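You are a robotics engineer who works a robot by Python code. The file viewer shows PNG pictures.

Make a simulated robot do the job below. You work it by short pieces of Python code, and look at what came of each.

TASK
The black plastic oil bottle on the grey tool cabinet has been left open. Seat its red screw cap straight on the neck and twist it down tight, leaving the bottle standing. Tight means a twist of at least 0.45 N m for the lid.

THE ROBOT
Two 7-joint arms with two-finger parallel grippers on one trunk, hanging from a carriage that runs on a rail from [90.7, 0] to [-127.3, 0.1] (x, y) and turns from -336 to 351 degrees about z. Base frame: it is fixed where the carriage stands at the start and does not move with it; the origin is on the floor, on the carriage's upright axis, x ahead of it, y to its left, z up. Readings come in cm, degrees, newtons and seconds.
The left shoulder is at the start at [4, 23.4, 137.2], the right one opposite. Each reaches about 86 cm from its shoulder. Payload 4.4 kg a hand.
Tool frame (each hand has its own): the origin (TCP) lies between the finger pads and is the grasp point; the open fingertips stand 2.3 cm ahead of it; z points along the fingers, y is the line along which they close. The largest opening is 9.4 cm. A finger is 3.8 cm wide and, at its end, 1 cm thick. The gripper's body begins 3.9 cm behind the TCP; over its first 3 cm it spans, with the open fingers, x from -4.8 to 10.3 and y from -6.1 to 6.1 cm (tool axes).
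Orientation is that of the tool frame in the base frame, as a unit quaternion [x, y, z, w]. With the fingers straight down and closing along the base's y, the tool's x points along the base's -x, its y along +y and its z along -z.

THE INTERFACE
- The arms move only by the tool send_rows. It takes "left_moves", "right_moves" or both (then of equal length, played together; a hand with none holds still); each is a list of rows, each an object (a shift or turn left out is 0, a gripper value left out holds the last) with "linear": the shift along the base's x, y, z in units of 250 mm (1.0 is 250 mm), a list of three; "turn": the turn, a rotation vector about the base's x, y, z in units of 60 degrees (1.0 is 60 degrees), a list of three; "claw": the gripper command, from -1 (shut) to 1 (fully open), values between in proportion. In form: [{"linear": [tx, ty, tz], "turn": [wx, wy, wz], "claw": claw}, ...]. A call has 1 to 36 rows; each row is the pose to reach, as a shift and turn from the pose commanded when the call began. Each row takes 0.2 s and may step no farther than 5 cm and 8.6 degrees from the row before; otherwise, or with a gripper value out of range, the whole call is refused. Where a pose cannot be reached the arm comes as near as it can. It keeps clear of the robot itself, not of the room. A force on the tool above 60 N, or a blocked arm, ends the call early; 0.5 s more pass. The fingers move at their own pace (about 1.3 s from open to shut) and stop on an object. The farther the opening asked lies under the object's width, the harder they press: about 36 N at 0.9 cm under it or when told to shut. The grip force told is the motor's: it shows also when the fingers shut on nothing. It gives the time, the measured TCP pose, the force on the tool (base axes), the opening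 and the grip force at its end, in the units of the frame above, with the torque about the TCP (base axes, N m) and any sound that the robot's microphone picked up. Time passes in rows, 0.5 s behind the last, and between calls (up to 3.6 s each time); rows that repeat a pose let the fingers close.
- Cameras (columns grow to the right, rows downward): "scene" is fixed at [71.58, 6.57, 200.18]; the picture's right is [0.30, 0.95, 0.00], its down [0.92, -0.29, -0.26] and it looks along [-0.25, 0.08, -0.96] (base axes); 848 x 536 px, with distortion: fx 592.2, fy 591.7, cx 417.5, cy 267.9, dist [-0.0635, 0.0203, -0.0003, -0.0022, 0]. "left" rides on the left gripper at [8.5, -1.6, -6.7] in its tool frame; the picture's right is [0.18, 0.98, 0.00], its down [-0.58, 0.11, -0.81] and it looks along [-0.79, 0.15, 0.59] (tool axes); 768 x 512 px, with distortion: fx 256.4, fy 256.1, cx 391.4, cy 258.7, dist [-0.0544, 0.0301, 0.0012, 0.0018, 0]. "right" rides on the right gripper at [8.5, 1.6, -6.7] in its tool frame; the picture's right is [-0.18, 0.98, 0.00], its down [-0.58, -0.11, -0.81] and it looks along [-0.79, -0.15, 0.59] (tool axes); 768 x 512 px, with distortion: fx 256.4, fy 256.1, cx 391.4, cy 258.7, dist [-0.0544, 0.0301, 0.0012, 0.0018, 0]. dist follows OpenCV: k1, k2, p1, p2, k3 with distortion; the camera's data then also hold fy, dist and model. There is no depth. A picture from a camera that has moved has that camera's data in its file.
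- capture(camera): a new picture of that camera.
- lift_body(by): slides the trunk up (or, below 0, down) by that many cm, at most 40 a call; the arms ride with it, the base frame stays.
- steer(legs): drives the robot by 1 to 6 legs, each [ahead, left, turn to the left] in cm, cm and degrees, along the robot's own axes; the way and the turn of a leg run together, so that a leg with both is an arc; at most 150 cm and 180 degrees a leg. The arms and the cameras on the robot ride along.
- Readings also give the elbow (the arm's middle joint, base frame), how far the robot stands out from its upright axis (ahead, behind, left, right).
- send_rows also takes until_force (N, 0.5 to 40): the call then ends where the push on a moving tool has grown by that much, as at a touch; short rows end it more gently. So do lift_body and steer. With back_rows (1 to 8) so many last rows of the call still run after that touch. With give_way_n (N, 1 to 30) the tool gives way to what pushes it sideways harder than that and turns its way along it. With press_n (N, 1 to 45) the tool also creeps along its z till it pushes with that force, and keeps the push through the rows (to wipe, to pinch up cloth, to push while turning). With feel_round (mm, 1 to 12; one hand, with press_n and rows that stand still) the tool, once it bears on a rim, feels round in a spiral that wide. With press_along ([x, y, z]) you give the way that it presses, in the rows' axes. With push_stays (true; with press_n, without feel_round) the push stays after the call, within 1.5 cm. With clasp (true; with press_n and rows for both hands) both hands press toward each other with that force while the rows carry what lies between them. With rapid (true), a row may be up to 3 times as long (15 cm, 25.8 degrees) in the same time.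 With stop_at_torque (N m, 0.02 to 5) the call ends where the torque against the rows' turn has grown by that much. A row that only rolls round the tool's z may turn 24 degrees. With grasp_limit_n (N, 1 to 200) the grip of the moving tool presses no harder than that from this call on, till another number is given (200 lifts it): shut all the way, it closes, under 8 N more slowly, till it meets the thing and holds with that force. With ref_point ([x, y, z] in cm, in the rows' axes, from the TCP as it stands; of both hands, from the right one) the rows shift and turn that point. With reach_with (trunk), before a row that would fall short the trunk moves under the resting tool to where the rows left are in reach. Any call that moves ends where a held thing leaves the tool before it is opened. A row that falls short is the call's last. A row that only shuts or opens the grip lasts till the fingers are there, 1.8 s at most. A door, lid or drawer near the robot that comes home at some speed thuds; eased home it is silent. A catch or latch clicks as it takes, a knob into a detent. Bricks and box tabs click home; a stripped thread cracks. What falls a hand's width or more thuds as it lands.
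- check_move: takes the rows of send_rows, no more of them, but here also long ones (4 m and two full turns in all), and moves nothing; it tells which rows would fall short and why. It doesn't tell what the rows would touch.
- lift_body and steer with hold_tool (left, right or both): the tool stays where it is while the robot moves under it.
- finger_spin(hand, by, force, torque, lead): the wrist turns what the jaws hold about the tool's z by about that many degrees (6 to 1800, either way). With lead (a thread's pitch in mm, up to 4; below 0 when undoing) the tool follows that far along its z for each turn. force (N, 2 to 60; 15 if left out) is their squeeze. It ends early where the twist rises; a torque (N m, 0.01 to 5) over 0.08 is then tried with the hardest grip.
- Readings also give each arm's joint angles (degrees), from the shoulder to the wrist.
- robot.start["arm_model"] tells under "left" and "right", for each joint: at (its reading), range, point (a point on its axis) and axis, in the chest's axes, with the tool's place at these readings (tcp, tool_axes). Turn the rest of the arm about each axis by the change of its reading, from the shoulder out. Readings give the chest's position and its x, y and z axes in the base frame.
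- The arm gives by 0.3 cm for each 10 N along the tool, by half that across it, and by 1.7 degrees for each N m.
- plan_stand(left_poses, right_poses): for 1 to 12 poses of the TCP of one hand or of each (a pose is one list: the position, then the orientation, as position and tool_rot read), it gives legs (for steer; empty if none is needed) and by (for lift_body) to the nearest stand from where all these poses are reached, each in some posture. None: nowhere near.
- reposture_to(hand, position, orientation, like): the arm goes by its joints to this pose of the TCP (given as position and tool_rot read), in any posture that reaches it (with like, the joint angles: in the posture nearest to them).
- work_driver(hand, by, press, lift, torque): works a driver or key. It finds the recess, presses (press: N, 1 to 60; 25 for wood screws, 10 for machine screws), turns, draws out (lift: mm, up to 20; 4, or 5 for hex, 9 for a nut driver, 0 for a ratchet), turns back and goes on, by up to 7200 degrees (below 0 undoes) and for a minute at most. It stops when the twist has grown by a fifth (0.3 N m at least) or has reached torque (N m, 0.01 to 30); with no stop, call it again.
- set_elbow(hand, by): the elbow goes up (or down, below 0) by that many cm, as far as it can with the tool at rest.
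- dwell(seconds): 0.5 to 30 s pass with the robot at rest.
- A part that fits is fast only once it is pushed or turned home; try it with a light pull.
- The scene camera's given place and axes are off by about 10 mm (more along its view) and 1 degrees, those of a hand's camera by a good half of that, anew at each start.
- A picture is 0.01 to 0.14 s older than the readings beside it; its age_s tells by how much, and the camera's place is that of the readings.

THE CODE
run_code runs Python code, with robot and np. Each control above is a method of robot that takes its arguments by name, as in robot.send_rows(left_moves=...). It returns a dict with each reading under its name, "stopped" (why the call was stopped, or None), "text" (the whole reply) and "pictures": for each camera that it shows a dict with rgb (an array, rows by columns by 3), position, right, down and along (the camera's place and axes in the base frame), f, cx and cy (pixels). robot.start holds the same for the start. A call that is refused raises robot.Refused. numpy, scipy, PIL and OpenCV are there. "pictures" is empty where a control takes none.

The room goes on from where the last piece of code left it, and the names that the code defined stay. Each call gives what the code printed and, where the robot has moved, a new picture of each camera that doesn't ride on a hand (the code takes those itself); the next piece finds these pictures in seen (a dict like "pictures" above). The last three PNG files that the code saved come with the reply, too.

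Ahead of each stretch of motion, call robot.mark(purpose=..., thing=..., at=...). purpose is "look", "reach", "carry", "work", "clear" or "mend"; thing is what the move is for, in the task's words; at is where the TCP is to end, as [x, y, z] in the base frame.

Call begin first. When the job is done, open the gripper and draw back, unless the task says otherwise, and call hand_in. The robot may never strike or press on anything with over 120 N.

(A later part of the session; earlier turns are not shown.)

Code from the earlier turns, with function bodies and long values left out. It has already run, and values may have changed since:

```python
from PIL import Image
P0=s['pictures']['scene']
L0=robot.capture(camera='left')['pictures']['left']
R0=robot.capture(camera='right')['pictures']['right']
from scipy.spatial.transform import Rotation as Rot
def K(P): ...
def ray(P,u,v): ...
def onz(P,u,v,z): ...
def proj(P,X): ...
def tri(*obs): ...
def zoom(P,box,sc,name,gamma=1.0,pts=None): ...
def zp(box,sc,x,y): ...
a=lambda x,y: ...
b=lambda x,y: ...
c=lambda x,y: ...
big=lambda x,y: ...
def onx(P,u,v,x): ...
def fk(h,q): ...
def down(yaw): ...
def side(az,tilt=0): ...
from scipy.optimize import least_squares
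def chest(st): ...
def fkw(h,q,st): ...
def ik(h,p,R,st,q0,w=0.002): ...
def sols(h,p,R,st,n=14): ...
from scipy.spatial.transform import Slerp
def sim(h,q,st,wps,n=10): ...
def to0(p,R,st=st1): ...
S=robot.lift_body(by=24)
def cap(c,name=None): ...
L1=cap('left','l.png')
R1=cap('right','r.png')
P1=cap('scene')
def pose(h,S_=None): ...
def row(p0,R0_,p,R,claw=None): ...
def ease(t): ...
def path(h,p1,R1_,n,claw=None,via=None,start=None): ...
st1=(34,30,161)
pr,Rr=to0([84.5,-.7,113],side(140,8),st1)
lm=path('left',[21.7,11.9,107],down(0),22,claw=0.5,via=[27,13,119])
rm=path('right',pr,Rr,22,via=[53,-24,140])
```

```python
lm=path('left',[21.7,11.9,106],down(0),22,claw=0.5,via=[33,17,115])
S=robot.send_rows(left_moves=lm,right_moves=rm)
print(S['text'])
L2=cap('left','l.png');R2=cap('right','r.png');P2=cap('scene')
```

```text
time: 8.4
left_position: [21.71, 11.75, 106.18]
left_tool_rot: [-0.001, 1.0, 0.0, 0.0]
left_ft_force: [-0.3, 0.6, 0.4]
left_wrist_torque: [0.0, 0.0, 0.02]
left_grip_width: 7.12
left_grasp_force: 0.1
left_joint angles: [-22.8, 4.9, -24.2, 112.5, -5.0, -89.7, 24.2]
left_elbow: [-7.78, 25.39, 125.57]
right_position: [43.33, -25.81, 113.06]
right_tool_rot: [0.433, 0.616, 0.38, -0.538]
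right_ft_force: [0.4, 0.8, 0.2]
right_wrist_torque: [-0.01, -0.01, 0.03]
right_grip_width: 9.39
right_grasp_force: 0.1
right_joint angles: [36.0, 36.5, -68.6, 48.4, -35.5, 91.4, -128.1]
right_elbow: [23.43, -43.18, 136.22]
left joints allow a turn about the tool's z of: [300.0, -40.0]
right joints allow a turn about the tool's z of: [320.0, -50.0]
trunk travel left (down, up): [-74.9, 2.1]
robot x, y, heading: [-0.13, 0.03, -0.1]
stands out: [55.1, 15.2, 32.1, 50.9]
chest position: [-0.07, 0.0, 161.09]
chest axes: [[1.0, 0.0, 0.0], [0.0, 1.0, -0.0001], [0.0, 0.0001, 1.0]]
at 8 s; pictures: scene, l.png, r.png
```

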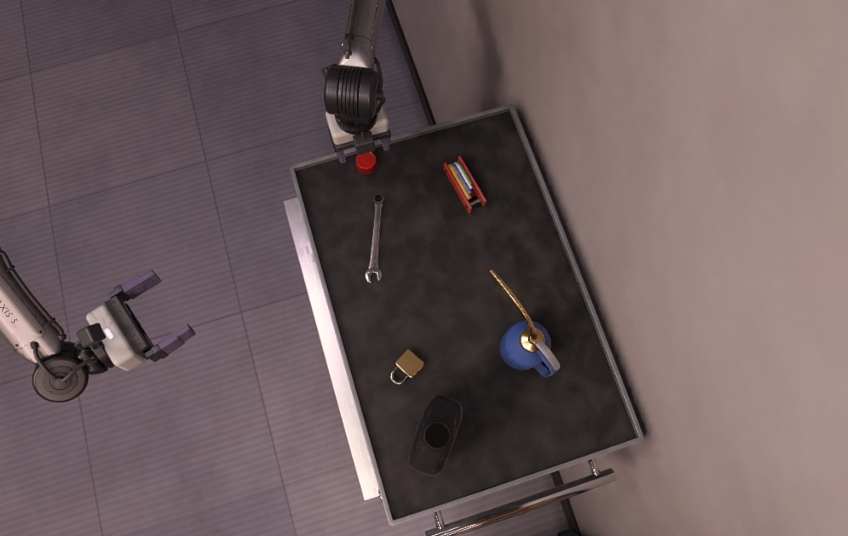

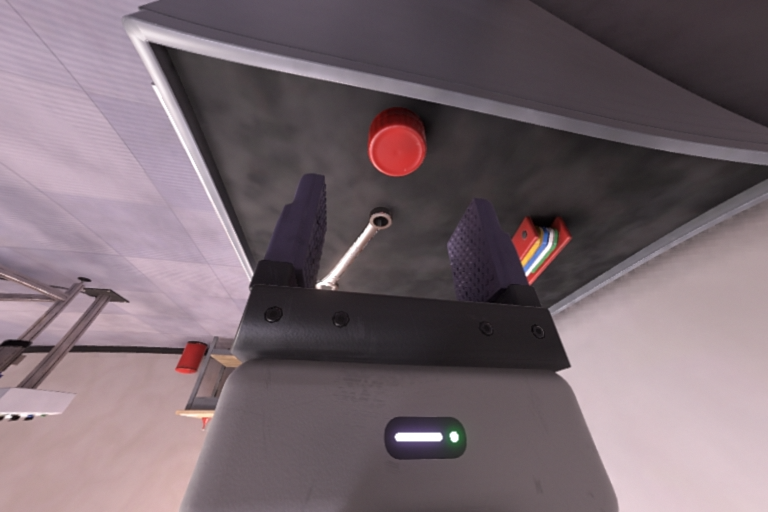

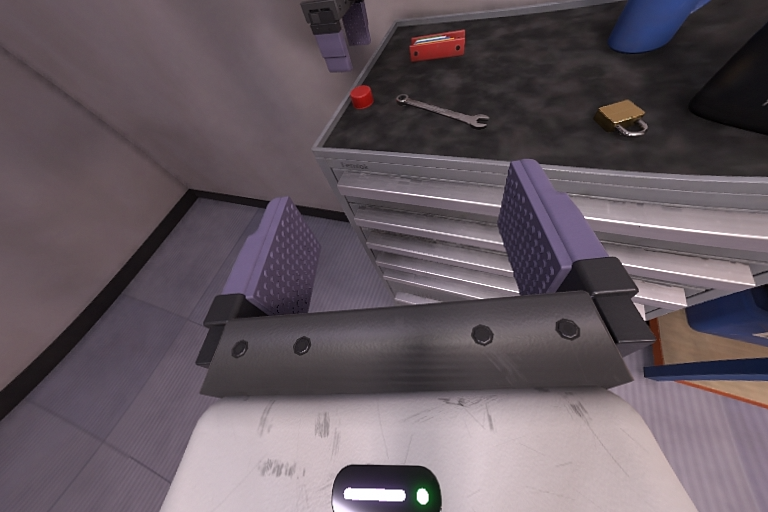

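```python
zoom(L2,(340,90,460,240),7,'a.png',0.8)
zoom(R2,(300,10,430,160),7,'b.png',0.7)
zoom(P2,(280,110,410,215),8,'c.png',0.7)
```

```text
at 8 s; pictures: a.png, b.png, c.png
```

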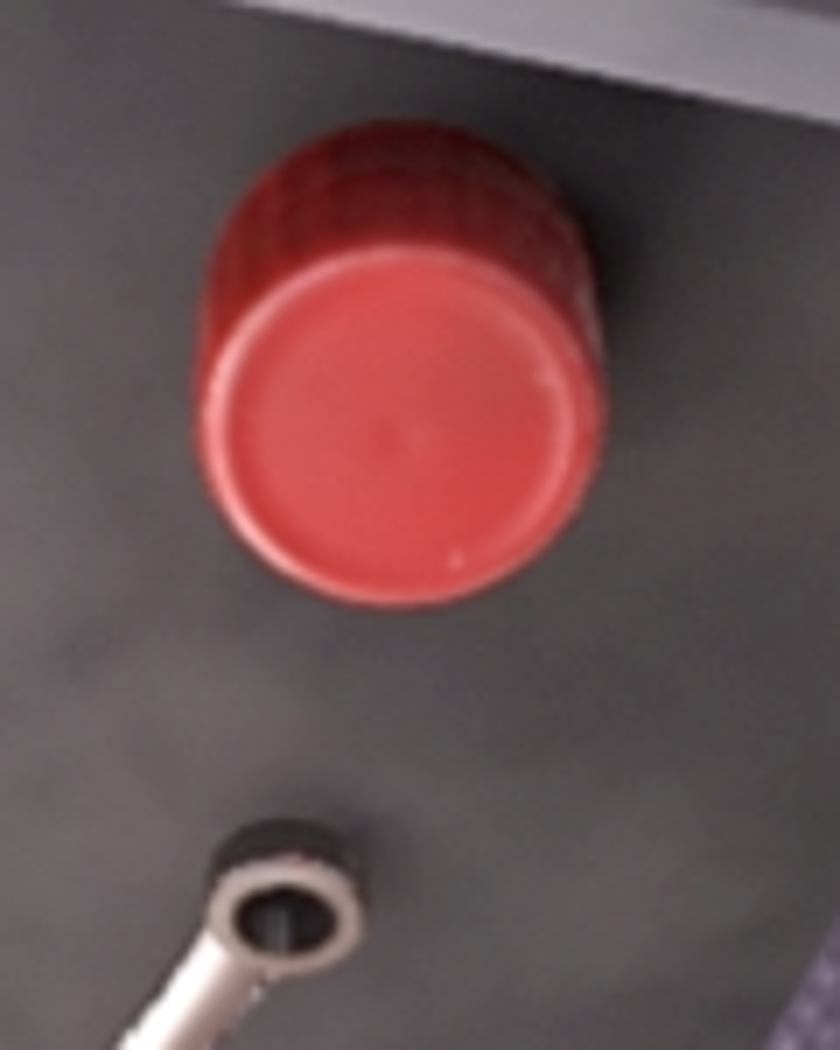

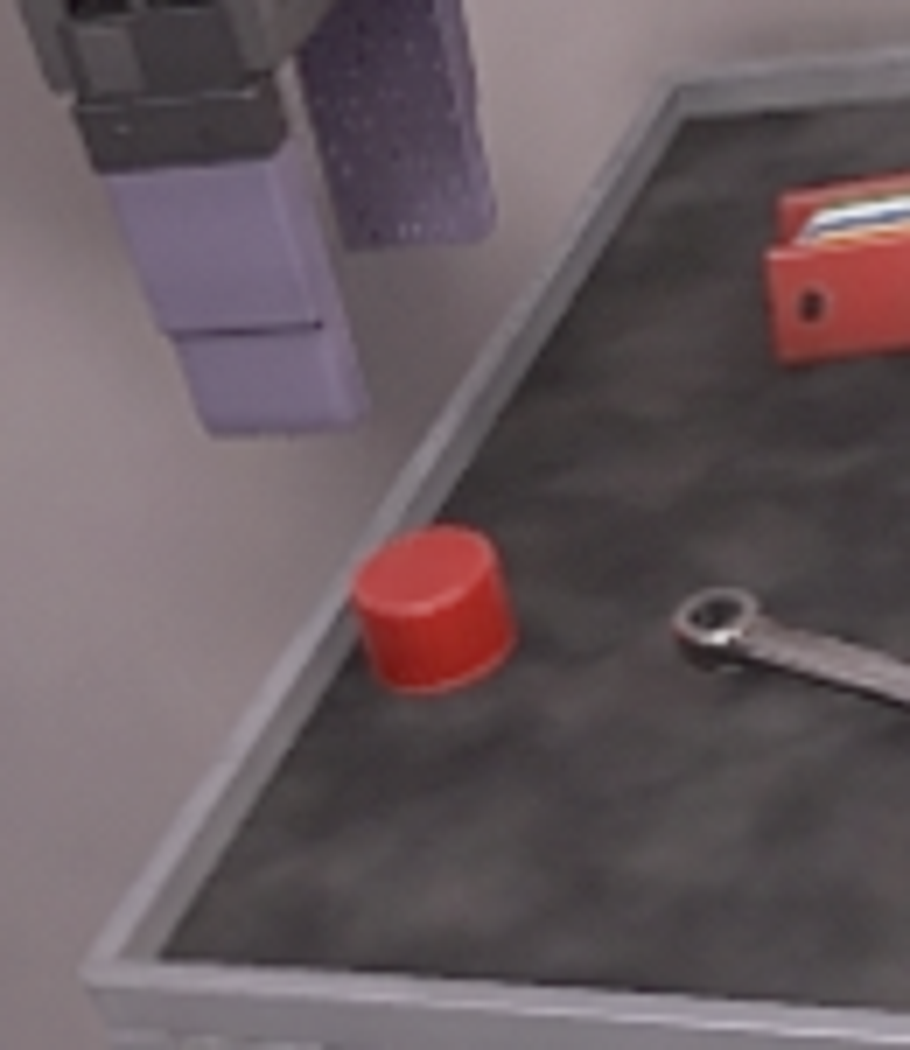

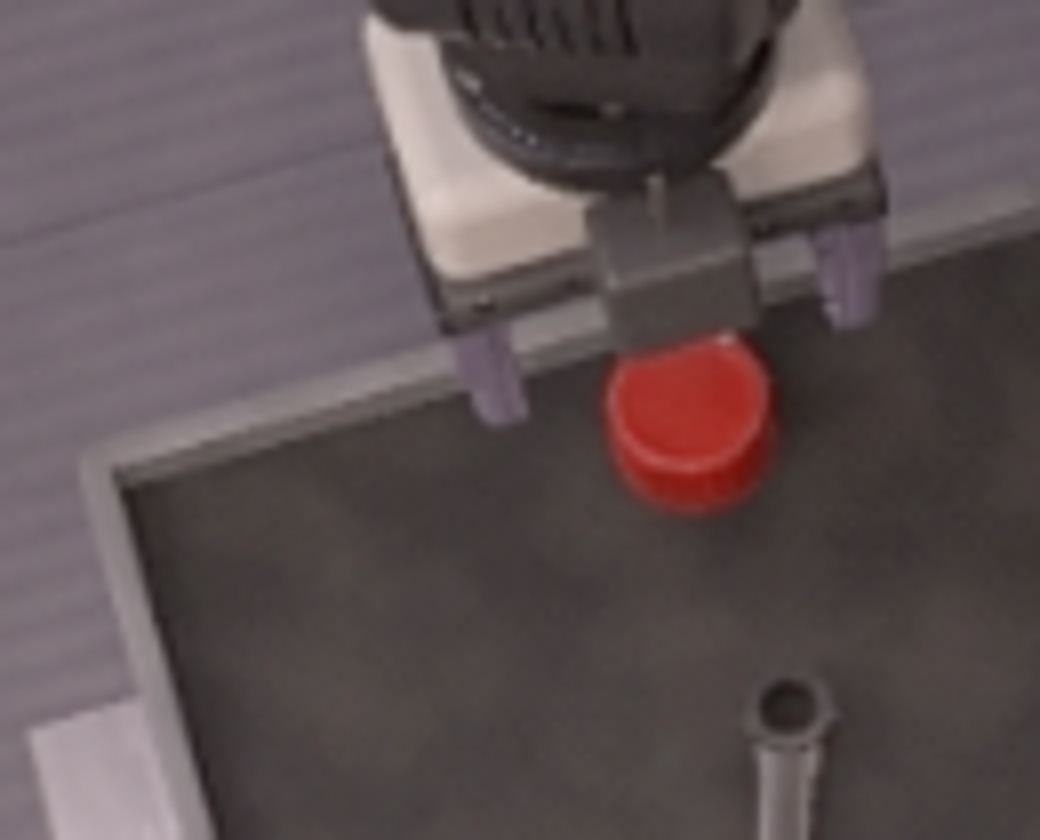

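```python
def avg(c,n=4):
    Ps=[cap(c) for i in range(n)];P=dict(Ps[-1]);P['rgb']=np.mean([p['rgb'].astype(float) for p in Ps],0).astype(np.uint8);return P
L2=avg('left')
zoom(L2,(235,160,365,335),7,'a.png',0.5)
zoom(L2,(435,180,565,355),7,'b.png',0.5)
zoom(L1,(125,230,215,310),10,'c.png',0.5)
```

```text
at 8 s; pictures: a.png, b.png, c.png
```

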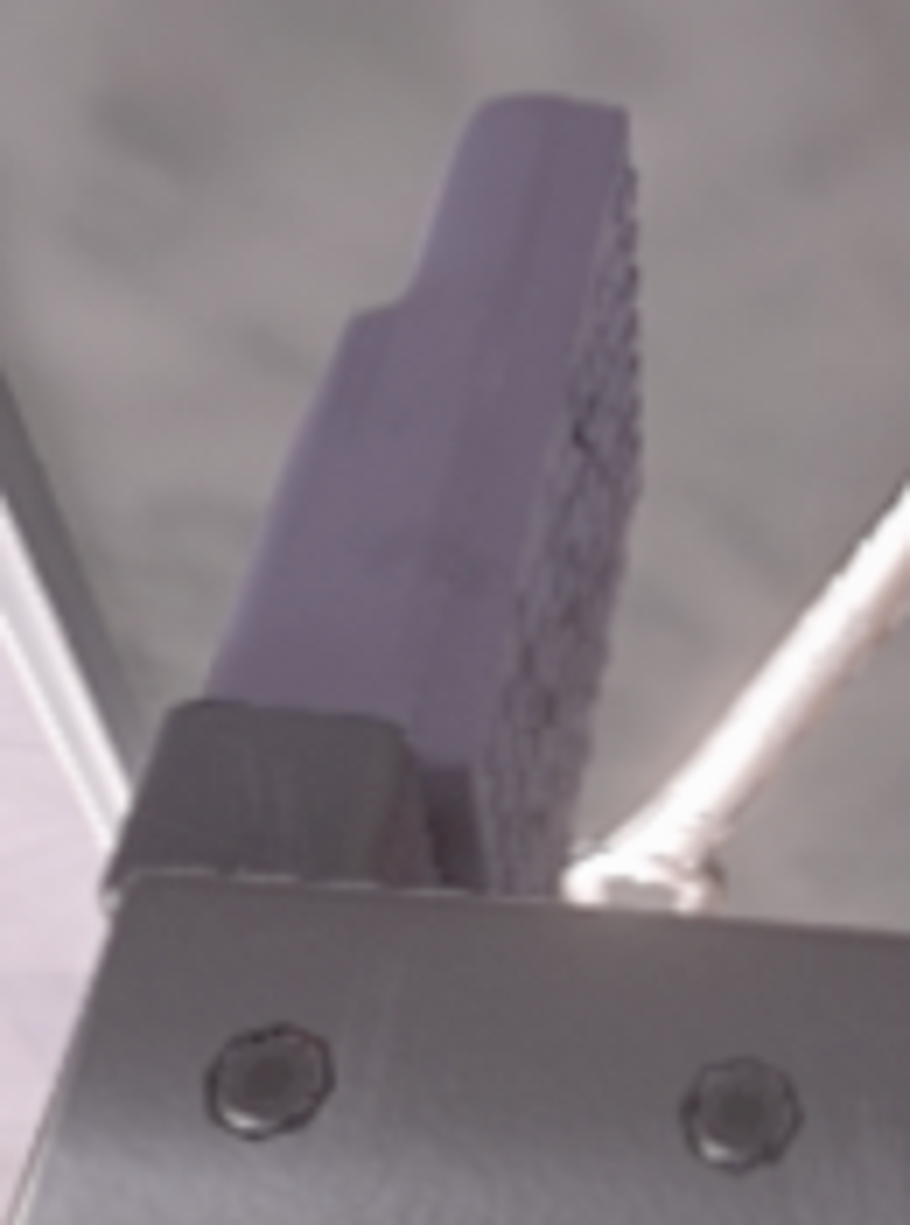

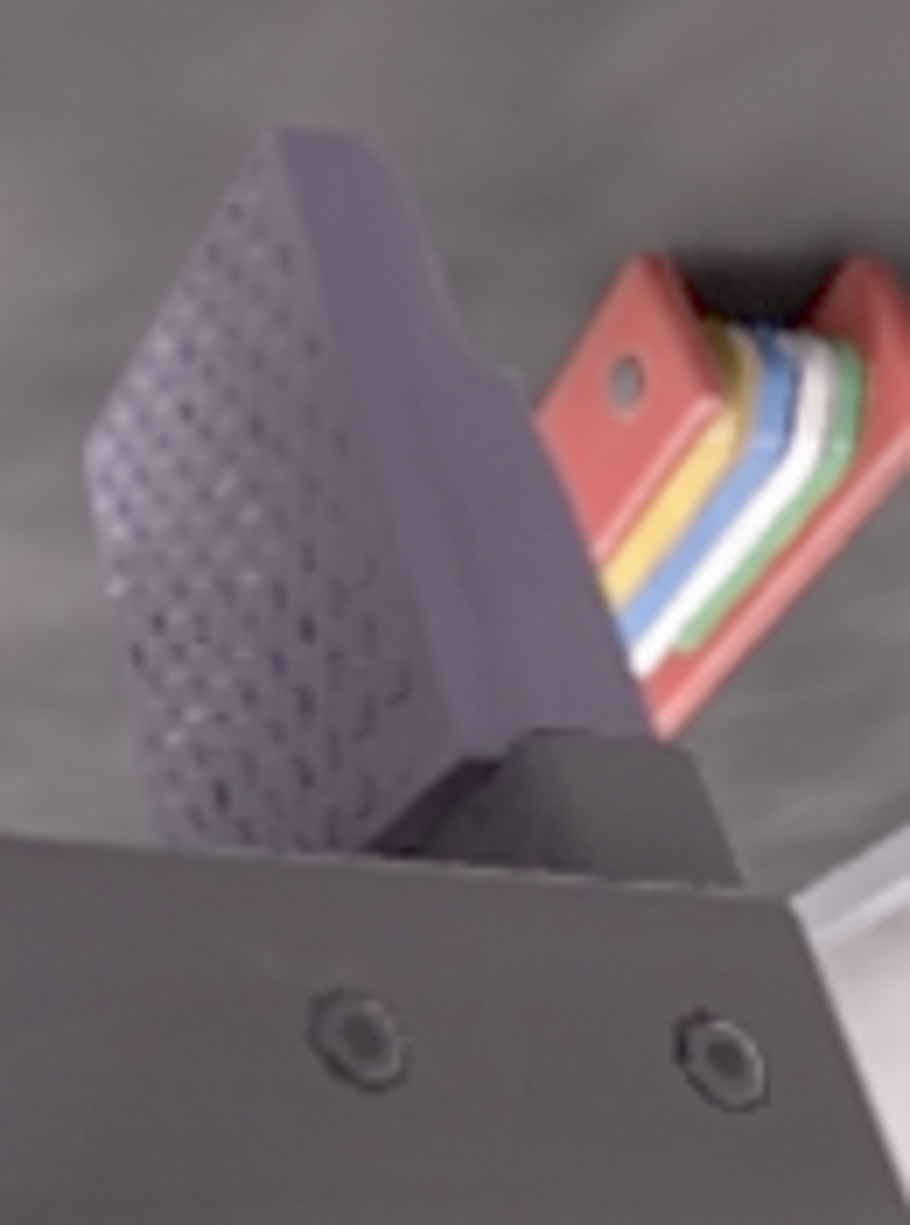

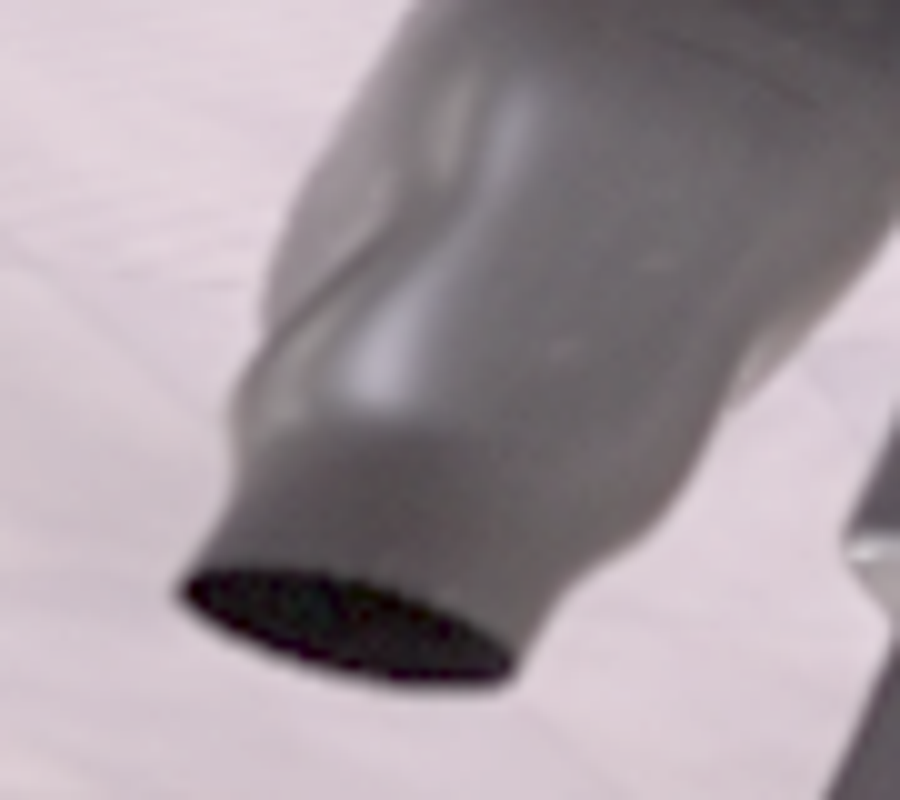

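```python
S2=S
# tool poses for each picture
def tag(P,h,p,R): P['h']=h;P['tp']=np.array(p,float);P['tR']=R
for P in (P0,P1,P2): P['h']='scene'
for P in (L0,L1,L2): P['h']='left'
for P in (R0,R1,R2): P['h']='right'
def corr(P,E):
    e=E[P['h']];A=np.array([P['right'],P['down'],P['along']]).T
    Q=dict(P);Q['position']=np.array(P['position'])+A@e[:3]
    B=A@Rot.from_rotvec(e[3:],degrees=True).as_matrix();Q['right'],Q['down'],Q['along']=B.T
    return Q
Z=lambda P,box,sc,x,y:(P,)+zp(box,sc,x,y)
land={
'cap':[Z(L2,(340,90),7,398,436),Z(R2,(300,10),7,425,567),c(373,299)],
'ring':[Z(L2,(340,90),7,286,920),Z(R2,(300,10),7,717,614),Z(P2,(280,110),8,790,708)],
'nc':[Z(R2,(300,10),7,82,975),Z(P2,(280,110),8,80,452),(L2,123,18)],
'neck':[a(514,498),b(769,711),Z(L1,(125,230),10,347,627),(R1,524.5,66)],
'spout':[(P1,491.5,270.5),(L1,267,135)],
'fc':[(P1,643,440),(L1,409,251)],
'fc2':[big(362,1243),b(90,772),(R1,441,102)],
}
pl,Rl=pose('left');T=lambda x,y,z:pl+Rl.apply([x,y,z])
known=[(lambda w,zt:T(w,-3.56,zt),Z(L2,(235,160),7,628,108),.7),(lambda w,zt:T(w,3.56,zt),Z(L2,(435,180),7,277,125),.7),
(lambda w,zt:T(-w,3.56,zt),Z(L2,(435,180),7,82,450),.7),(lambda w,zt:T(-w,-3.56,zt),Z(L2,(235,160),7,643,450),3),
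(lambda w,zt:T(0,-4.5,2.3),Z(R2,(300,10),7,280,433),1),(lambda w,zt:T(0,3.56,2.3),Z(R2,(300,10),7,420,244),1),
(lambda w,zt:T(-w,-4.06,2.3),Z(P2,(280,110),8,503,424),1),(lambda w,zt:T(-w,4.06,2.3),Z(P2,(280,110),8,853,328),1)]
for f_,(P,u,v),sg in known: print(proj(P,f_(1.9,2.3))[0]-[u,v])
def BA(land,known):
    names=list(land);X0=np.concatenate([tri(*land[k])[0] for k in names])
    def un(x): return {'scene':x[0:6],'left':x[6:12],'right':x[12:18]}
    def f(x):
        E=un(x);r=[x[0:3]/[.8,.8,1.5],x[3:6]/.8,x[6:9]/.4,x[9:12]/.5,x[12:15]/.4,x[15:18]/.5,[(x[18]-1.8)/.15,(x[19]-2.3)/.06]]
        for i,k in enumerate(names):
            for P,u,v in land[k]: r.append((proj(corr(P,E),x[20+3*i:23+3*i])[0]-[u,v])/.8)
        for f_,(P,u,v),sg in known: r.append((proj(corr(P,E),f_(x[18],x[19]))[0]-[u,v])/sg)
        return np.concatenate(r)
    o=least_squares(f,np.r_[np.zeros(18),1.8,2.3,X0],loss='soft_l1')
    sd=np.sqrt(np.diag(np.linalg.inv(o.jac.T@o.jac)))
    print(un(o.x),o.x[18:20]);print(o.fun[20:])
    for i,k in enumerate(names): print(k,o.x[20+3*i:23+3*i],sd[20+3*i:23+3*i])
    return un(o.x),{k:o.x[20+3*i:23+3*i] for i,k in enumerate(names)}
E,LM=BA(land,known)
def circ(c_,r,n=60): t=np.linspace(0,2*np.pi,n,endpoint=False);return np.array(c_)+r*np.c_[np.cos(t),np.sin(t),0*t]
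cc=LM['cap'];pts=np.r_[circ(cc,2.0),circ(cc-[0,0,2.6],2.0)]
zoom(L2,(350,95,450,190),8,'a.png',0.8,proj(corr(L2,E),pts))
zoom(R2,(340,75,390,120),14,'b.png',0.8,proj(corr(R2,E),pts))
```

```text
[-9.29 -4.84]
[ 5.81 -2.03]
[2.93 4.05]
[-7.75  8.48]
[-2.4   0.76]
[-3.34  1.11]
[ 0.68 -2.25]
[ 0.69 -2.72]
{'scene': array([-0.12, -0.51, -1.28, -0.21,  0.08,  0.23]), 'left': array([-0.04,  0.26, -1.11,  0.11, -0.2 ,  0.09]), 'right': array([-0.38,  0.16, -0.01, -0.05, -0.1 ,  0.13])} [1.83 2.3 ]
[ 0.29  0.21 -0.5   0.42 -0.49  0.21  0.38  0.13 -0.2   0.11 -0.68  0.33
  0.45 -0.28  0.32  0.44 -0.09 -0.08 -0.01 -0.11  0.01  0.31 -0.02 -0.2
  0.06 -0.1   0.03  0.01 -0.01 -0.01  0.27 -0.1  -0.36 -0.14 -0.4   0.1
 -0.26 -0.46  2.3   0.49  0.01 -0.05 -1.25 -0.39  1.2   0.38 -0.16  1.92
  0.1  -0.39 -1.1  -0.05  0.85 -0.4   0.3  -0.93]
cap [21.54 11.89 98.2 ] [0.1  0.07 0.14]
ring [29.32 11.98 96.94] [0.12 0.1  0.12]
nc [17.89 -2.27 96.99] [0.1  0.12 0.14]
neck [ 73.31   8.7  117.08] [0.17 0.18 0.26]
spout [ 52.83  24.29 114.17] [0.13 0.12 0.22]
fc [85.7  43.02 96.46] [0.34 0.36 0.57]
fc2 [85.1  -2.57 97.03] [0.31 0.22 0.61]
at 8 s; pictures: a.png, b.png
```

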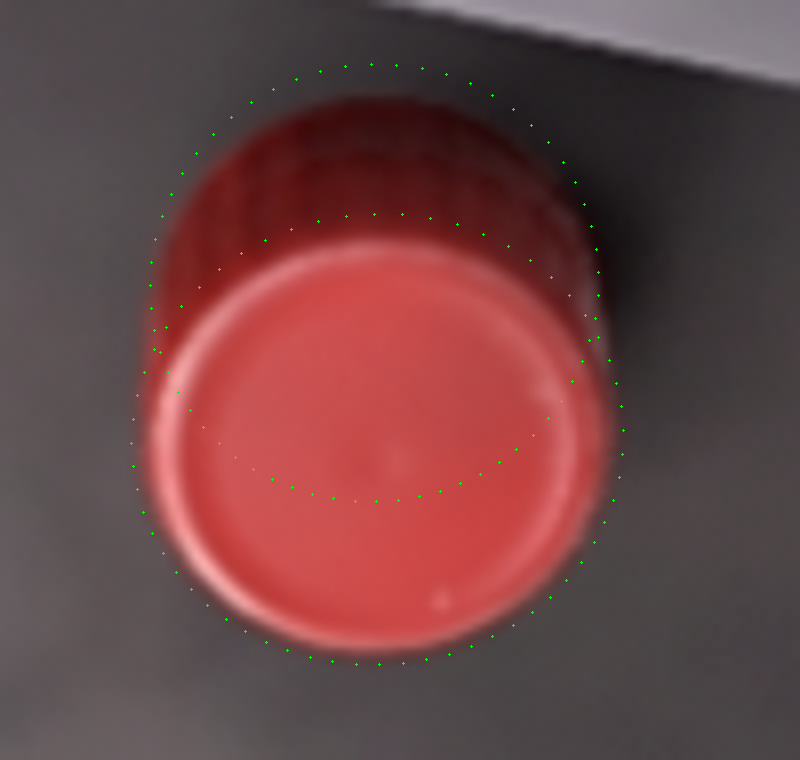

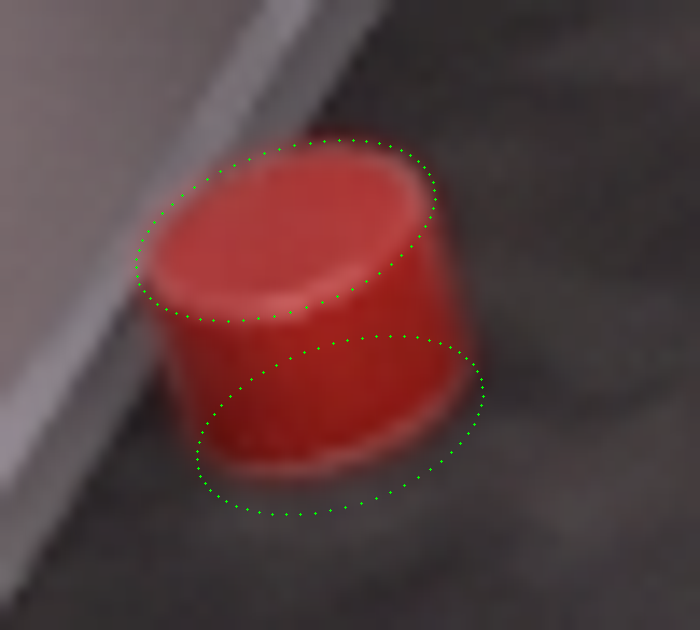

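```python
S=robot.send_rows(left_moves=path('left',[21.6,11.85,98.85],down(0),8,claw=0.2))
print(S['text'])
L3=avg('left');R3=avg('right');L3['h']='left';R3['h']='right'
pl3,Rl3=pose('left')
cc=np.r_[pl3[:2],98.2];pts=np.r_[circ(cc,1.85),circ(cc-[0,0,2.2],1.95),[cc]]
zoom(L3,(310,150,480,290),6,'a.png',0.7,proj(corr(L3,E),pts))
zoom(R3,(320,45,410,135),9,'b.png',0.7)
```

```text
time: 10.4
left_position: [21.59, 11.87, 98.68]
left_tool_rot: [-0.001, 1.0, 0.0, 0.0]
left_ft_force: [0.6, -0.6, 0.8]
left_wrist_torque: [0.02, 0.02, -0.01]
left_grip_width: 5.61
left_grasp_force: 0.1
left_joint angles: [-20.7, 4.4, -23.7, 97.8, -4.5, -77.2, 24.7]
left_elbow: [-6.35, 25.25, 125.23]
right_position: [43.35, -25.81, 113.09]
right_tool_rot: [0.434, 0.617, 0.379, -0.536]
right_ft_force: [-0.5, -0.2, -0.5]
right_wrist_torque: [-0.01, 0.03, 0.02]
right_grip_width: 9.39
right_grasp_force: 0.1
right_joint angles: [36.0, 36.5, -68.6, 48.5, -35.5, 91.3, -128.1]
right_elbow: [23.79, -43.31, 136.12]
left joints allow a turn about the tool's z of: [300.0, -40.0]
trunk travel left (down, up): [-74.9, 2.1]
robot x, y, heading: [-0.13, 0.03, -0.1]
stands out: [55.2, 14.0, 31.5, 50.9]
chest position: [-0.07, 0.01, 161.09]
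chest axes: [[1.0, 0.0, 0.0], [0.0, 1.0, 0.0], [0.0, 0.0, 1.0]]
at 10 s; pictures: scene, a.png, b.png
```

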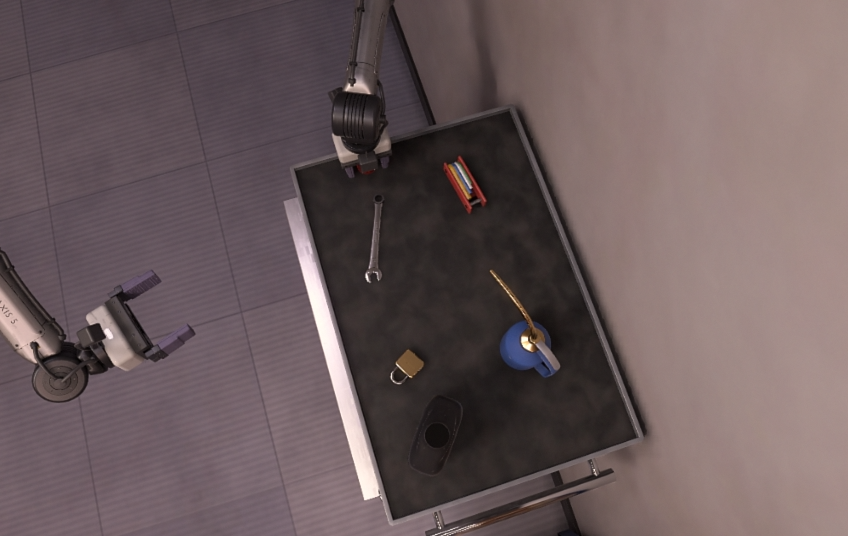

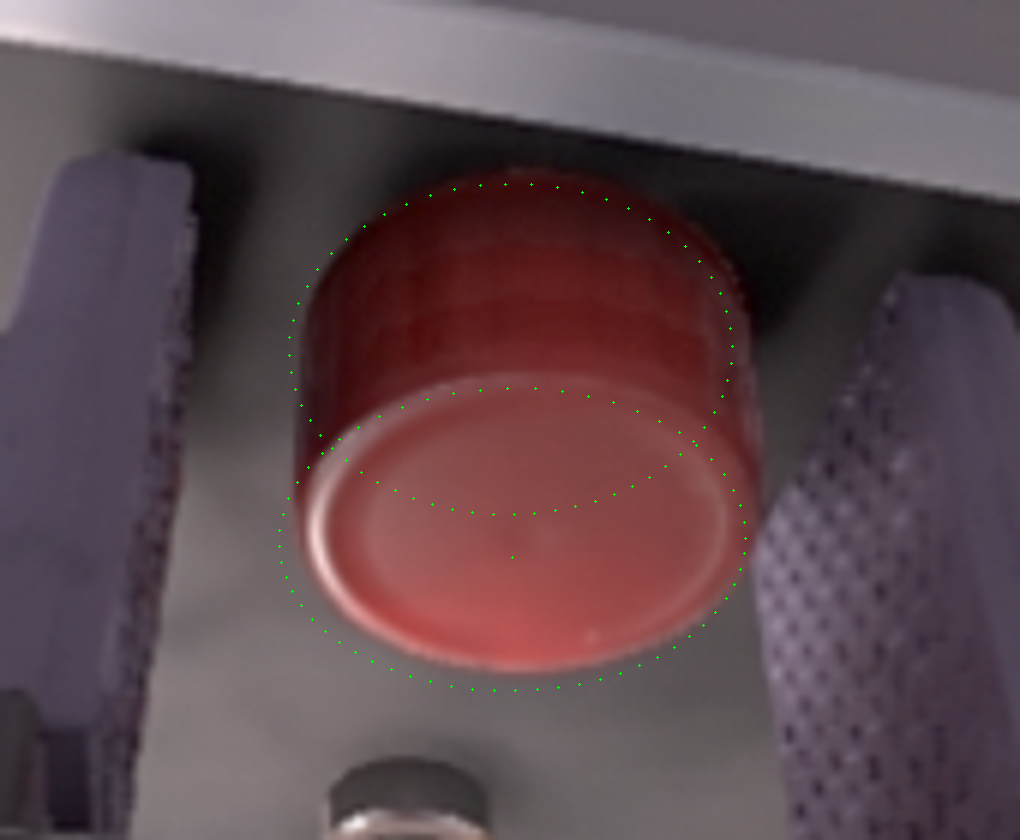

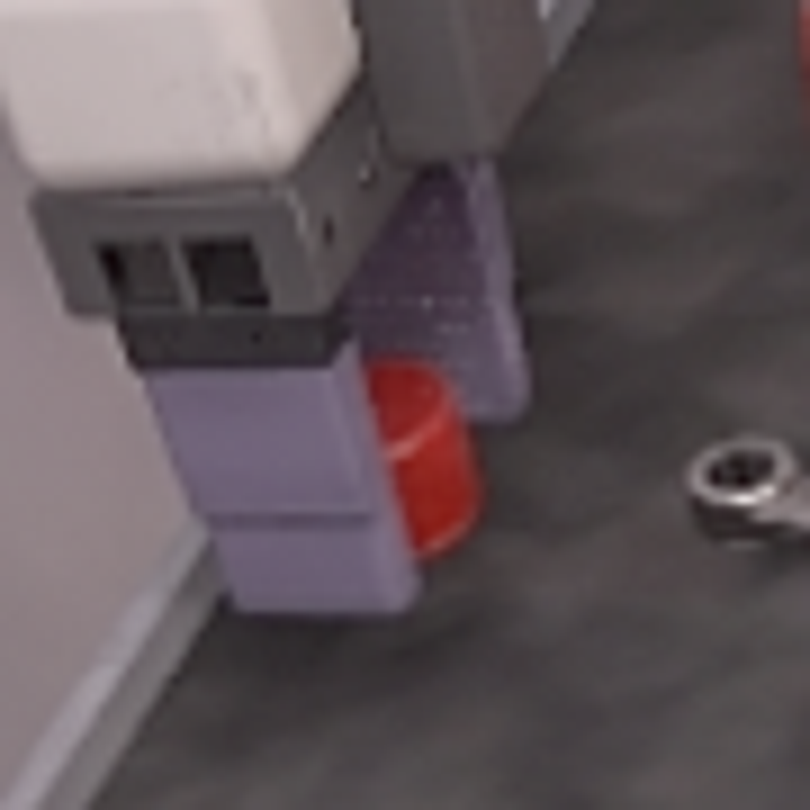

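```python
land['cap'].append(Z(L3,(310,150),6,528,541))
land['ring'].append(Z(R3,(320,45),9,741,471))
T3=lambda x,y,z:pl3+Rl3.apply([x,y,z])
known+=[(lambda w,zt:T3(w,-2.805,zt),Z(L3,(310,150),6,193,163),.7),(lambda w,zt:T3(w,2.805,zt),Z(L3,(310,150),6,900,272),.7),(lambda w,zt:T3(-w,2.805,zt),Z(L3,(310,150),6,754,548),1),
(lambda w,zt:T3(0,-3.75,2.3),Z(R3,(320,45),9,318,613),1)]
E,LM=BA(land,known)
print(tri((corr(L2,E),)+land['cap'][0][1:],(corr(L3,E),)+land['cap'][3][1:]))
```

```text
{'scene': array([-0.09, -0.6 , -1.26, -0.26,  0.1 ,  0.13]), 'left': array([-0.12,  0.33, -1.09,  0.25,  0.04,  0.22]), 'right': array([-0.4 ,  0.12, -0.01, -0.09,  0.03,  0.09])} [1.85 2.29]
[ 1.2  -0.39 -0.33  0.71 -0.11  0.46 -0.42  0.46  0.37  0.12 -0.48 -0.01
 -0.71  0.24  0.35  0.14  0.23 -0.24  0.19  0.41 -0.05 -0.06  0.05 -0.13
 -0.08  0.21 -0.02 -0.1   0.1  -0.09 -0.02 -0.01  0.01  0.    0.28 -0.1
 -0.37 -0.14 -0.43  0.11 -0.23 -0.49  2.27  0.51  0.3  -1.76 -0.66 -2.04
  1.26 -0.27 -0.16  1.82 -0.32 -0.53 -1.49 -0.2   0.66 -0.5   0.15 -0.96
 -0.13  1.51 -0.49  0.48  0.01  2.68  0.82  0.15]
cap [21.59 11.97 98.1 ] [0.1  0.05 0.11]
ring [29.34 12.02 96.93] [0.12 0.1  0.11]
nc [17.94 -2.27 96.96] [0.09 0.11 0.14]
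neck [ 73.32   8.81 116.99] [0.17 0.17 0.24]
spout [ 52.82  24.34 114.23] [0.13 0.11 0.22]
fc [85.69 43.2  96.37] [0.33 0.34 0.57]
fc2 [85.17 -2.45 96.92] [0.3  0.21 0.6 ]
(array([21.66, 11.96, 98.02]), [0.04, 0.04])
at 10 s; pictures: none, as the robot has not moved
```

```python
S=robot.send_rows(left_moves=[{'claw':-1}])
print(S['text'])
L4=avg('left');L4['h']='left';pl4,Rl4=pose('left')
cc=np.r_[pl4[:2],98.05];pts=np.r_[circ(cc,1.8),circ(cc-[0,0,2.2],1.95),[cc]]
zoom(L4,(310,150,480,290),6,'a.png',0.7,proj(corr(L4,E),pts))
pc,Rc=to0([68,8.5,127],down(115),st1);print(pc)
lm=path('left',pc,Rc,18,via=[23,11,117])
print(robot.check_move(left_moves=lm)['text'])
q=np.array(S['left_joint angles'])
for i,r in enumerate(lm):
    q,e=ik('left',pl4+np.array(r['linear'])*25,Rot.from_rotvec(np.array(r['turn'])*60,degrees=True)*Rl4,(0,0,161),q)
    if i%3==2: print(np.round(q),np.round(fkw('left',q,(0,0,161))[2][3]),round(e,2))
```

```text
time: 11.6
left_position: [21.61, 11.9, 98.78]
left_tool_rot: [-0.001, 1.0, 0.0, 0.0]
left_ft_force: [0.2, -0.5, 0.7]
left_mean force: [-0.04, -0.08, 0.53]
left_wrist_torque: [-0.01, -0.03, -0.01]
left_grip_width: 3.83
left_grasp_force: 36.4
left_joint angles: [-20.7, 4.4, -23.7, 98.0, -4.5, -77.3, 24.7]
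left_elbow: [-6.35, 25.25, 125.23]
right_position: [43.35, -25.81, 113.08]
right_tool_rot: [0.433, 0.617, 0.379, -0.537]
right_ft_force: [0.4, 0.2, -0.2]
right_mean force: [-0.08, 0.06, 0.08]
right_wrist_torque: [0.01, 0.0, -0.01]
right_grip_width: 9.39
right_grasp_force: 0.2
right_joint angles: [36.1, 36.5, -68.6, 48.5, -35.5, 91.3, -128.1]
right_elbow: [23.79, -43.31, 136.12]
left joints allow a turn about the tool's z of: [300.0, -40.0]
trunk travel left (down, up): [-74.9, 2.1]
robot x, y, heading: [-0.13, 0.03, -0.1]
stands out: [55.2, 14.0, 31.5, 50.9]
chest position: [-0.07, 0.01, 161.09]
chest axes: [[1.0, 0.0, 0.0], [0.0, 1.0, 0.0], [0.0, 0.0, 1.0]]
[ 33.69  -9.64 127.  ]
every row is in reach
[-23.   1. -21. 106.  -7. -84.  30.] [ -8.  23. 125.] 0.0
[-24.  -6. -19. 115. -12. -94.  40.] [ -8.  19. 126.] 0.0
[ -22.  -16.  -20.  120.  -22. -103.   51.] [ -7.  12. 127.] 0.0
[ -15.  -23.  -26.  119.  -29. -111.   70.] [ -2.   8. 128.] 0.0
[  -6.  -23.  -33.  112.  -26. -115.   97.] [  3.   7. 127.] 1.79
[   2.  -23.  -38.  105.  -19. -115.  116.] [  8.   7. 127.] 3.3
at 12 s; pictures: scene, a.png
```

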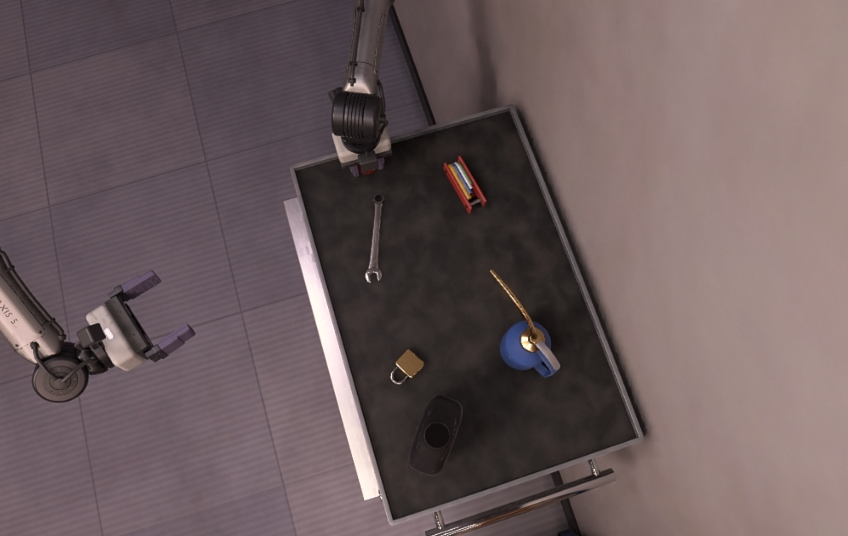

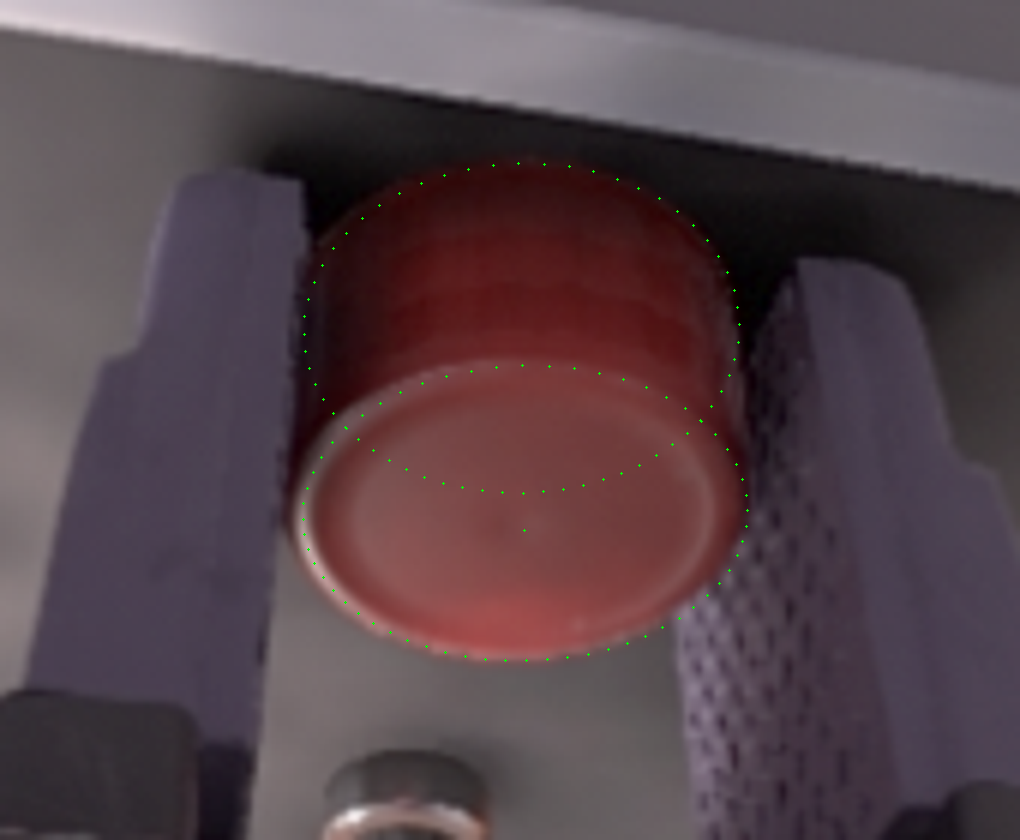

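```python
pc,Rc=to0([71,8.8,125.5],down(110),st1);print(pc)
lm=path('left',pc,Rc,18,via=[23,11,117])
t=robot.check_move(left_moves=lm)['text'];print(t)
if 'every row' in t:
    robot.mark(purpose='carry',thing='red screw cap',at=[71,8.8,125.5])
    S=robot.send_rows(left_moves=lm);print(S['text'])
```

```text
[ 36.44 -10.88 125.5 ]
every row is in reach
time: 13.5
left_position: [21.61, 11.86, 98.78]
left_tool_rot: [-0.002, 1.0, 0.0, 0.0]
left_ft_force: [0.0, -0.3, -0.3]
left_wrist_torque: [0.01, -0.02, -0.04]
left_grip_width: 3.83
left_grasp_force: 36.0
left_joint angles: [3.1, 28.2, -65.1, 97.9, 14.9, -73.8, 63.3]
left_elbow: [7.13, 38.59, 126.77]
right_position: [43.35, -25.81, 113.09]
right_tool_rot: [0.434, 0.617, 0.379, -0.536]
right_ft_force: [0.8, -0.1, 0.3]
right_wrist_torque: [0.01, 0.0, -0.01]
right_grip_width: 9.39
right_grasp_force: 0.1
right_joint angles: [36.0, 36.5, -68.6, 48.4, -35.5, 91.3, -128.1]
right_elbow: [23.79, -43.31, 136.12]
left joints allow a turn about the tool's z of: [300.0, -160.0]
the left forearm leant on something, up to 26 N
trunk travel left (down, up): [-74.9, 2.1]
robot x, y, heading: [-0.13, 0.03, -0.1]
stands out: [55.2, 9.4, 46.4, 50.9]
chest position: [0.11, -0.09, 161.12]
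chest axes: [[1.0, 0.0, 0.0], [0.0, 1.0, 0.0], [0.0, 0.0, 1.0]]
stops so far: 1
stopped in row 1 (left hand): the arm was blocked; the commanded pose is now the measured one
at 13 s; pictures: scene
```

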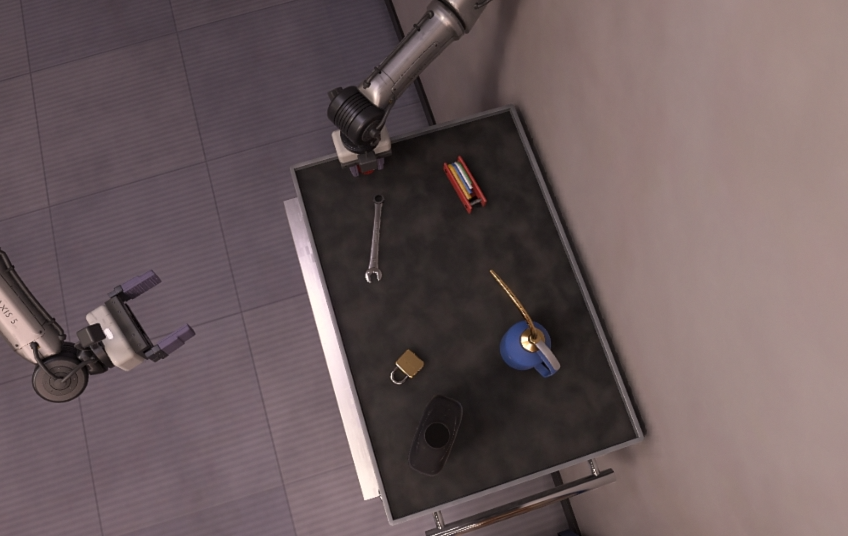

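```python
pl5,Rl5=pose('left');qn=np.array(S['left_joint angles']);qo=np.array([-20.7,4.4,-23.7,98.0,-4.5,-77.3,24.7])
def simrows(h,q,rows,st,every=3,start=None):
    p0,R0_=start or pose(h)
    for i,r in enumerate(rows):
        q,e=ik(h,p0+np.array(r['linear'])*25,Rot.from_rotvec(np.array(r['turn'])*60,degrees=True)*R0_,st,q)
        if i%every==every-1: print('   ',np.round(q),np.round(fkw(h,q,st)[2][3],1),round(e,2))
    return q
for t in (0,.15,.3,.45):
    q,e=ik('left',pl5,Rl5,(0,0,161),qn+(qo-qn)*t);print(t,np.round(q),fkw('left',q,(0,0,161))[2][3])
    for stx in [(34,30,161),(35,22,161)]:
        pc,Rc=to0([72,8.8,123.5],down(90),stx);print('  ',stx,pc)
        simrows('left',q,path('left',pc,Rc,18,via=[26,6,112]),(0,0,161))
```

```text
0 [  3.  28. -65.  98.  15. -74.  63.] [  7.15  38.71 126.81]
   (34, 30, 161) [ 37.31 -11.38 123.5 ]
    [  3.  27. -62. 103.  15. -80.  69.] [  7.2  37.9 126.5] 0.0
    [  4.  23. -59. 108.  15. -90.  78.] [  7.8  35.4 125.6] 0.0
    [   6.   14.  -55.  110.   13. -101.   88.] [  9.6  30.2 124.5] 0.0
    [  10.    3.  -51.  107.   11. -110.   97.] [ 12.6  23.1 124.4] 0.0
    [  17.   -6.  -51.  100.   10. -115.  108.] [ 16.6  17.1 126.1] 0.0
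    [  25.   -9.  -54.   93.   16. -115.  120.] [ 21.1  14.8 128.7] 0.0
   (35, 22, 161) [ 37.6  -5.7 123.5]
    [  3.  27. -62. 103.  15. -80.  70.] [  7.1  37.9 126.5] 0.0
    [  3.  23. -58. 108.  15. -90.  79.] [  7.5  35.6 125.6] 0.0
    [   5.   16.  -53.  111.   13. -101.   90.] [  9.   31.1 124.5] 0.0
    [   9.    6.  -49.  110.   11. -111.  100.] [ 11.6  25.  124.2] 0.0
    [  19.    2.  -52.  106.   17. -115.  118.] [ 17.8  22.3 126.1] 0.0
    [  27.    1.  -56.  101.   25. -115.  132.] [ 22.8  21.2 128.5] 0.0
0.15 [ -1.  26. -58.  98.  13. -75.  58.] [  4.76  37.55 126.18]
   (34, 30, 161) [ 37.31 -11.38 123.5 ]
    [ -2.  24. -56. 103.  12. -81.  64.] [  4.7  36.6 125.8] 0.0
    [ -1.  20. -53. 108.  11. -91.  72.] [  5.3  33.7 124.9] 0.0
    [   2.   11.  -49.  110.    9. -102.   82.] [  7.2  28.2 123.9] 0.0
    [   6.   -0.  -47.  107.    5. -111.   91.] [ 10.3  21.1 124. ] 0.0
    [  17.   -6.  -51.  100.   10. -115.  108.] [ 16.6  17.1 126.1] 0.0
    [  25.   -9.  -54.   93.   16. -115.  120.] [ 21.1  14.8 128.7] 0.0
   (35, 22, 161) [ 37.6  -5.7 123.5]
    [ -2.  24. -56. 103.  12. -81.  64.] [  4.6  36.6 125.8] 0.0
    [ -2.  20. -52. 108.  11. -91.  73.] [  4.9  33.9 124.9] 0.0
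    [   1.   12.  -47.  111.    9. -102.   84.] [  6.5  29.  123.9] 0.0
    [   5.    2.  -44.  110.    5. -112.   94.] [  9.3  22.8 123.8] 0.0
    [  19.    2.  -52.  106.   17. -115.  118.] [ 17.8  22.3 126.1] 0.0
    [  27.    1.  -56.  101.   25. -115.  132.] [ 22.8  21.2 128.5] 0.0
0.3 [ -6.  23. -52.  98.  10. -76.  53.] [  2.37  36.06 125.64]
   (34, 30, 161) [ 37.31 -11.38 123.5 ]
    [ -6.  21. -50. 103.   9. -82.  58.] [  2.3  34.9 125.2] 0.0
    [ -5.  16. -47. 108.   7. -92.  66.] [  2.8  31.7 124.4] 0.0
    [  -2.    7.  -44.  110.    4. -103.   75.] [  4.8  26.  123.5] 0.0
    [   3.   -4.  -42.  107.   -1. -111.   85.] [  8.1  18.8 123.9] 0.0
    [   6.  -17.  -38.  100.  -10. -115.   89.] [ 10.2  10.8 126.1] 0.0
    [  11.  -23.  -37.   93.  -13. -115.   96.] [ 12.7   7.1 128.3] 0.29
   (35, 22, 161) [ 37.6  -5.7 123.5]
    [ -6.  21. -49. 103.   9. -82.  59.] [  2.1  34.9 125.2] 0.0
    [ -6.  16. -46. 108.   7. -92.  67.] [  2.5  31.8 124.4] 0.0
    [  -3.    8.  -42.  111.    4. -103.   78.] [  4.1  26.7 123.6] 0.0
    [   1.   -2.  -39.  110.   -1. -112.   87.] [  7.1  20.3 123.7] 0.0
    [   1.  -19.  -30.  106.  -17. -115.   84.] [  7.3  10.  126.1] 0.0
    [   5.  -23.  -29.  101.  -19. -115.   91.] [  9.8   7.4 127.5] 0.79
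0.45 [-10.  20. -45.  98.   7. -77.  47.] [  0.05  34.22 125.21]
   (34, 30, 161) [ 37.31 -11.38 123.5 ]
    [-10.  18. -43. 103.   6. -83.  52.] [ -0.1  32.8 124.8] 0.0
    [ -9.  12. -41. 108.   3. -93.  60.] [  0.4  29.4 124.1] 0.0
    [  -6.    3.  -39.  110.   -1. -103.   69.] [  2.5  23.5 123.4] 0.0
    [  -1.   -8.  -38.  107.   -7. -111.   78.] [  6.   16.4 124.1] 0.0
    [   5.  -18.  -37.  100.  -12. -115.   87.] [  9.7  10.1 126.3] 0.0
    [  11.  -23.  -37.   93.  -13. -115.   96.] [ 12.7   7.1 128.3] 0.29
   (35, 22, 161) [ 37.6  -5.7 123.5]
    [-10.  18. -43. 103.   6. -83.  53.] [ -0.2  32.8 124.8] 0.0
    [-10.  12. -40. 108.   3. -93.  61.] [  0.1  29.4 124.1] 0.0
    [  -7.    4.  -37.  111.   -1. -103.   71.] [  1.9  24.  123.5] 0.0
    [  -2.   -6.  -35.  110.   -7. -111.   81.] [  5.1  17.7 123.9] 0.0
    [   1.  -19.  -30.  106.  -17. -115.   84.] [  7.3  10.  126.1] 0.0
    [   5.  -23.  -29.  101.  -19. -115.   91.] [  9.8   7.4 127.5] 0.79
at 13 s; pictures: none, as the robot has not moved
```

```python
robot.mark(purpose='mend',thing='red screw cap',at=list(map(float,pl5)))
S=robot.set_elbow(hand='left',by=-1.0);print(S['text'])
lm=path('left',[29.5,-1,111],down(30),10,via=[23,8,107])
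print(robot.check_move(left_moves=lm)['text'])
simrows('left',np.array(S['left_joint angles']),lm,(0,0,161),2);print()
simrows('left',qo,lm,(0,0,161),2)
```

```text
time: 14.4
left_position: [21.64, 11.76, 98.74]
left_tool_rot: [-0.001, 1.0, 0.0, 0.0]
left_ft_force: [0.2, 0.7, 0.9]
left_wrist_torque: [-0.01, 0.02, 0.01]
left_grip_width: 3.83
left_grasp_force: 36.4
left_joint angles: [-0.8, 26.3, -59.4, 97.9, 12.8, -74.8, 58.8]
left_elbow: [5.12, 37.61, 126.46]
right_position: [43.35, -25.76, 113.09]
right_tool_rot: [0.434, 0.617, 0.379, -0.536]
right_ft_force: [0.4, -0.4, 1.1]
right_wrist_torque: [0.03, 0.01, 0.0]
right_grip_width: 9.39
right_grasp_force: 0.0
right_joint angles: [36.0, 36.4, -68.6, 48.4, -35.6, 91.3, -128.1]
right_elbow: [23.87, -43.28, 136.35]
trunk travel left (down, up): [-74.9, 2.1]
robot x, y, heading: [-0.13, 0.03, -0.1]
stands out: [55.2, 9.4, 45.5, 50.9]
chest position: [0.11, -0.09, 161.14]
chest axes: [[1.0, 0.0, 0.0], [0.0, 1.0, 0.0], [0.0, 0.0, 1.0]]
stops so far: 1
every row is in reach
    [ -1.  25. -58. 102.  12. -80.  63.] [  5.  37. 126.] 0.0
    [ -1.  22. -56. 106.  12. -87.  68.] [  5.3  35.1 125.3] 0.0
    [  1.  16. -54. 107.  10. -94.  74.] [  6.4  31.6 124.4] 0.0
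    [  3.  10. -52. 105.   9. -99.  79.] [  8.1  27.5 123.9] 0.0
    [   5.    5.  -51.  102.    8. -101.   83.] [  9.4  24.6 123.8] 0.0

    [-21.   2. -23. 102.  -7. -82.  28.] [ -6.9  23.5 125. ] 0.0
    [-21.  -2. -23. 106. -10. -87.  33.] [ -6.6  20.6 125. ] 0.0
    [-19.  -9. -24. 107. -15. -93.  38.] [ -5.1  16.7 125.2] 0.0
    [-16. -15. -24. 105. -19. -96.  44.] [ -2.9  12.8 125.6] 0.0
    [-13. -18. -24. 102. -22. -97.  48.] [ -1.1  10.4 126.1] 0.0
at 14 s; pictures: scene
```

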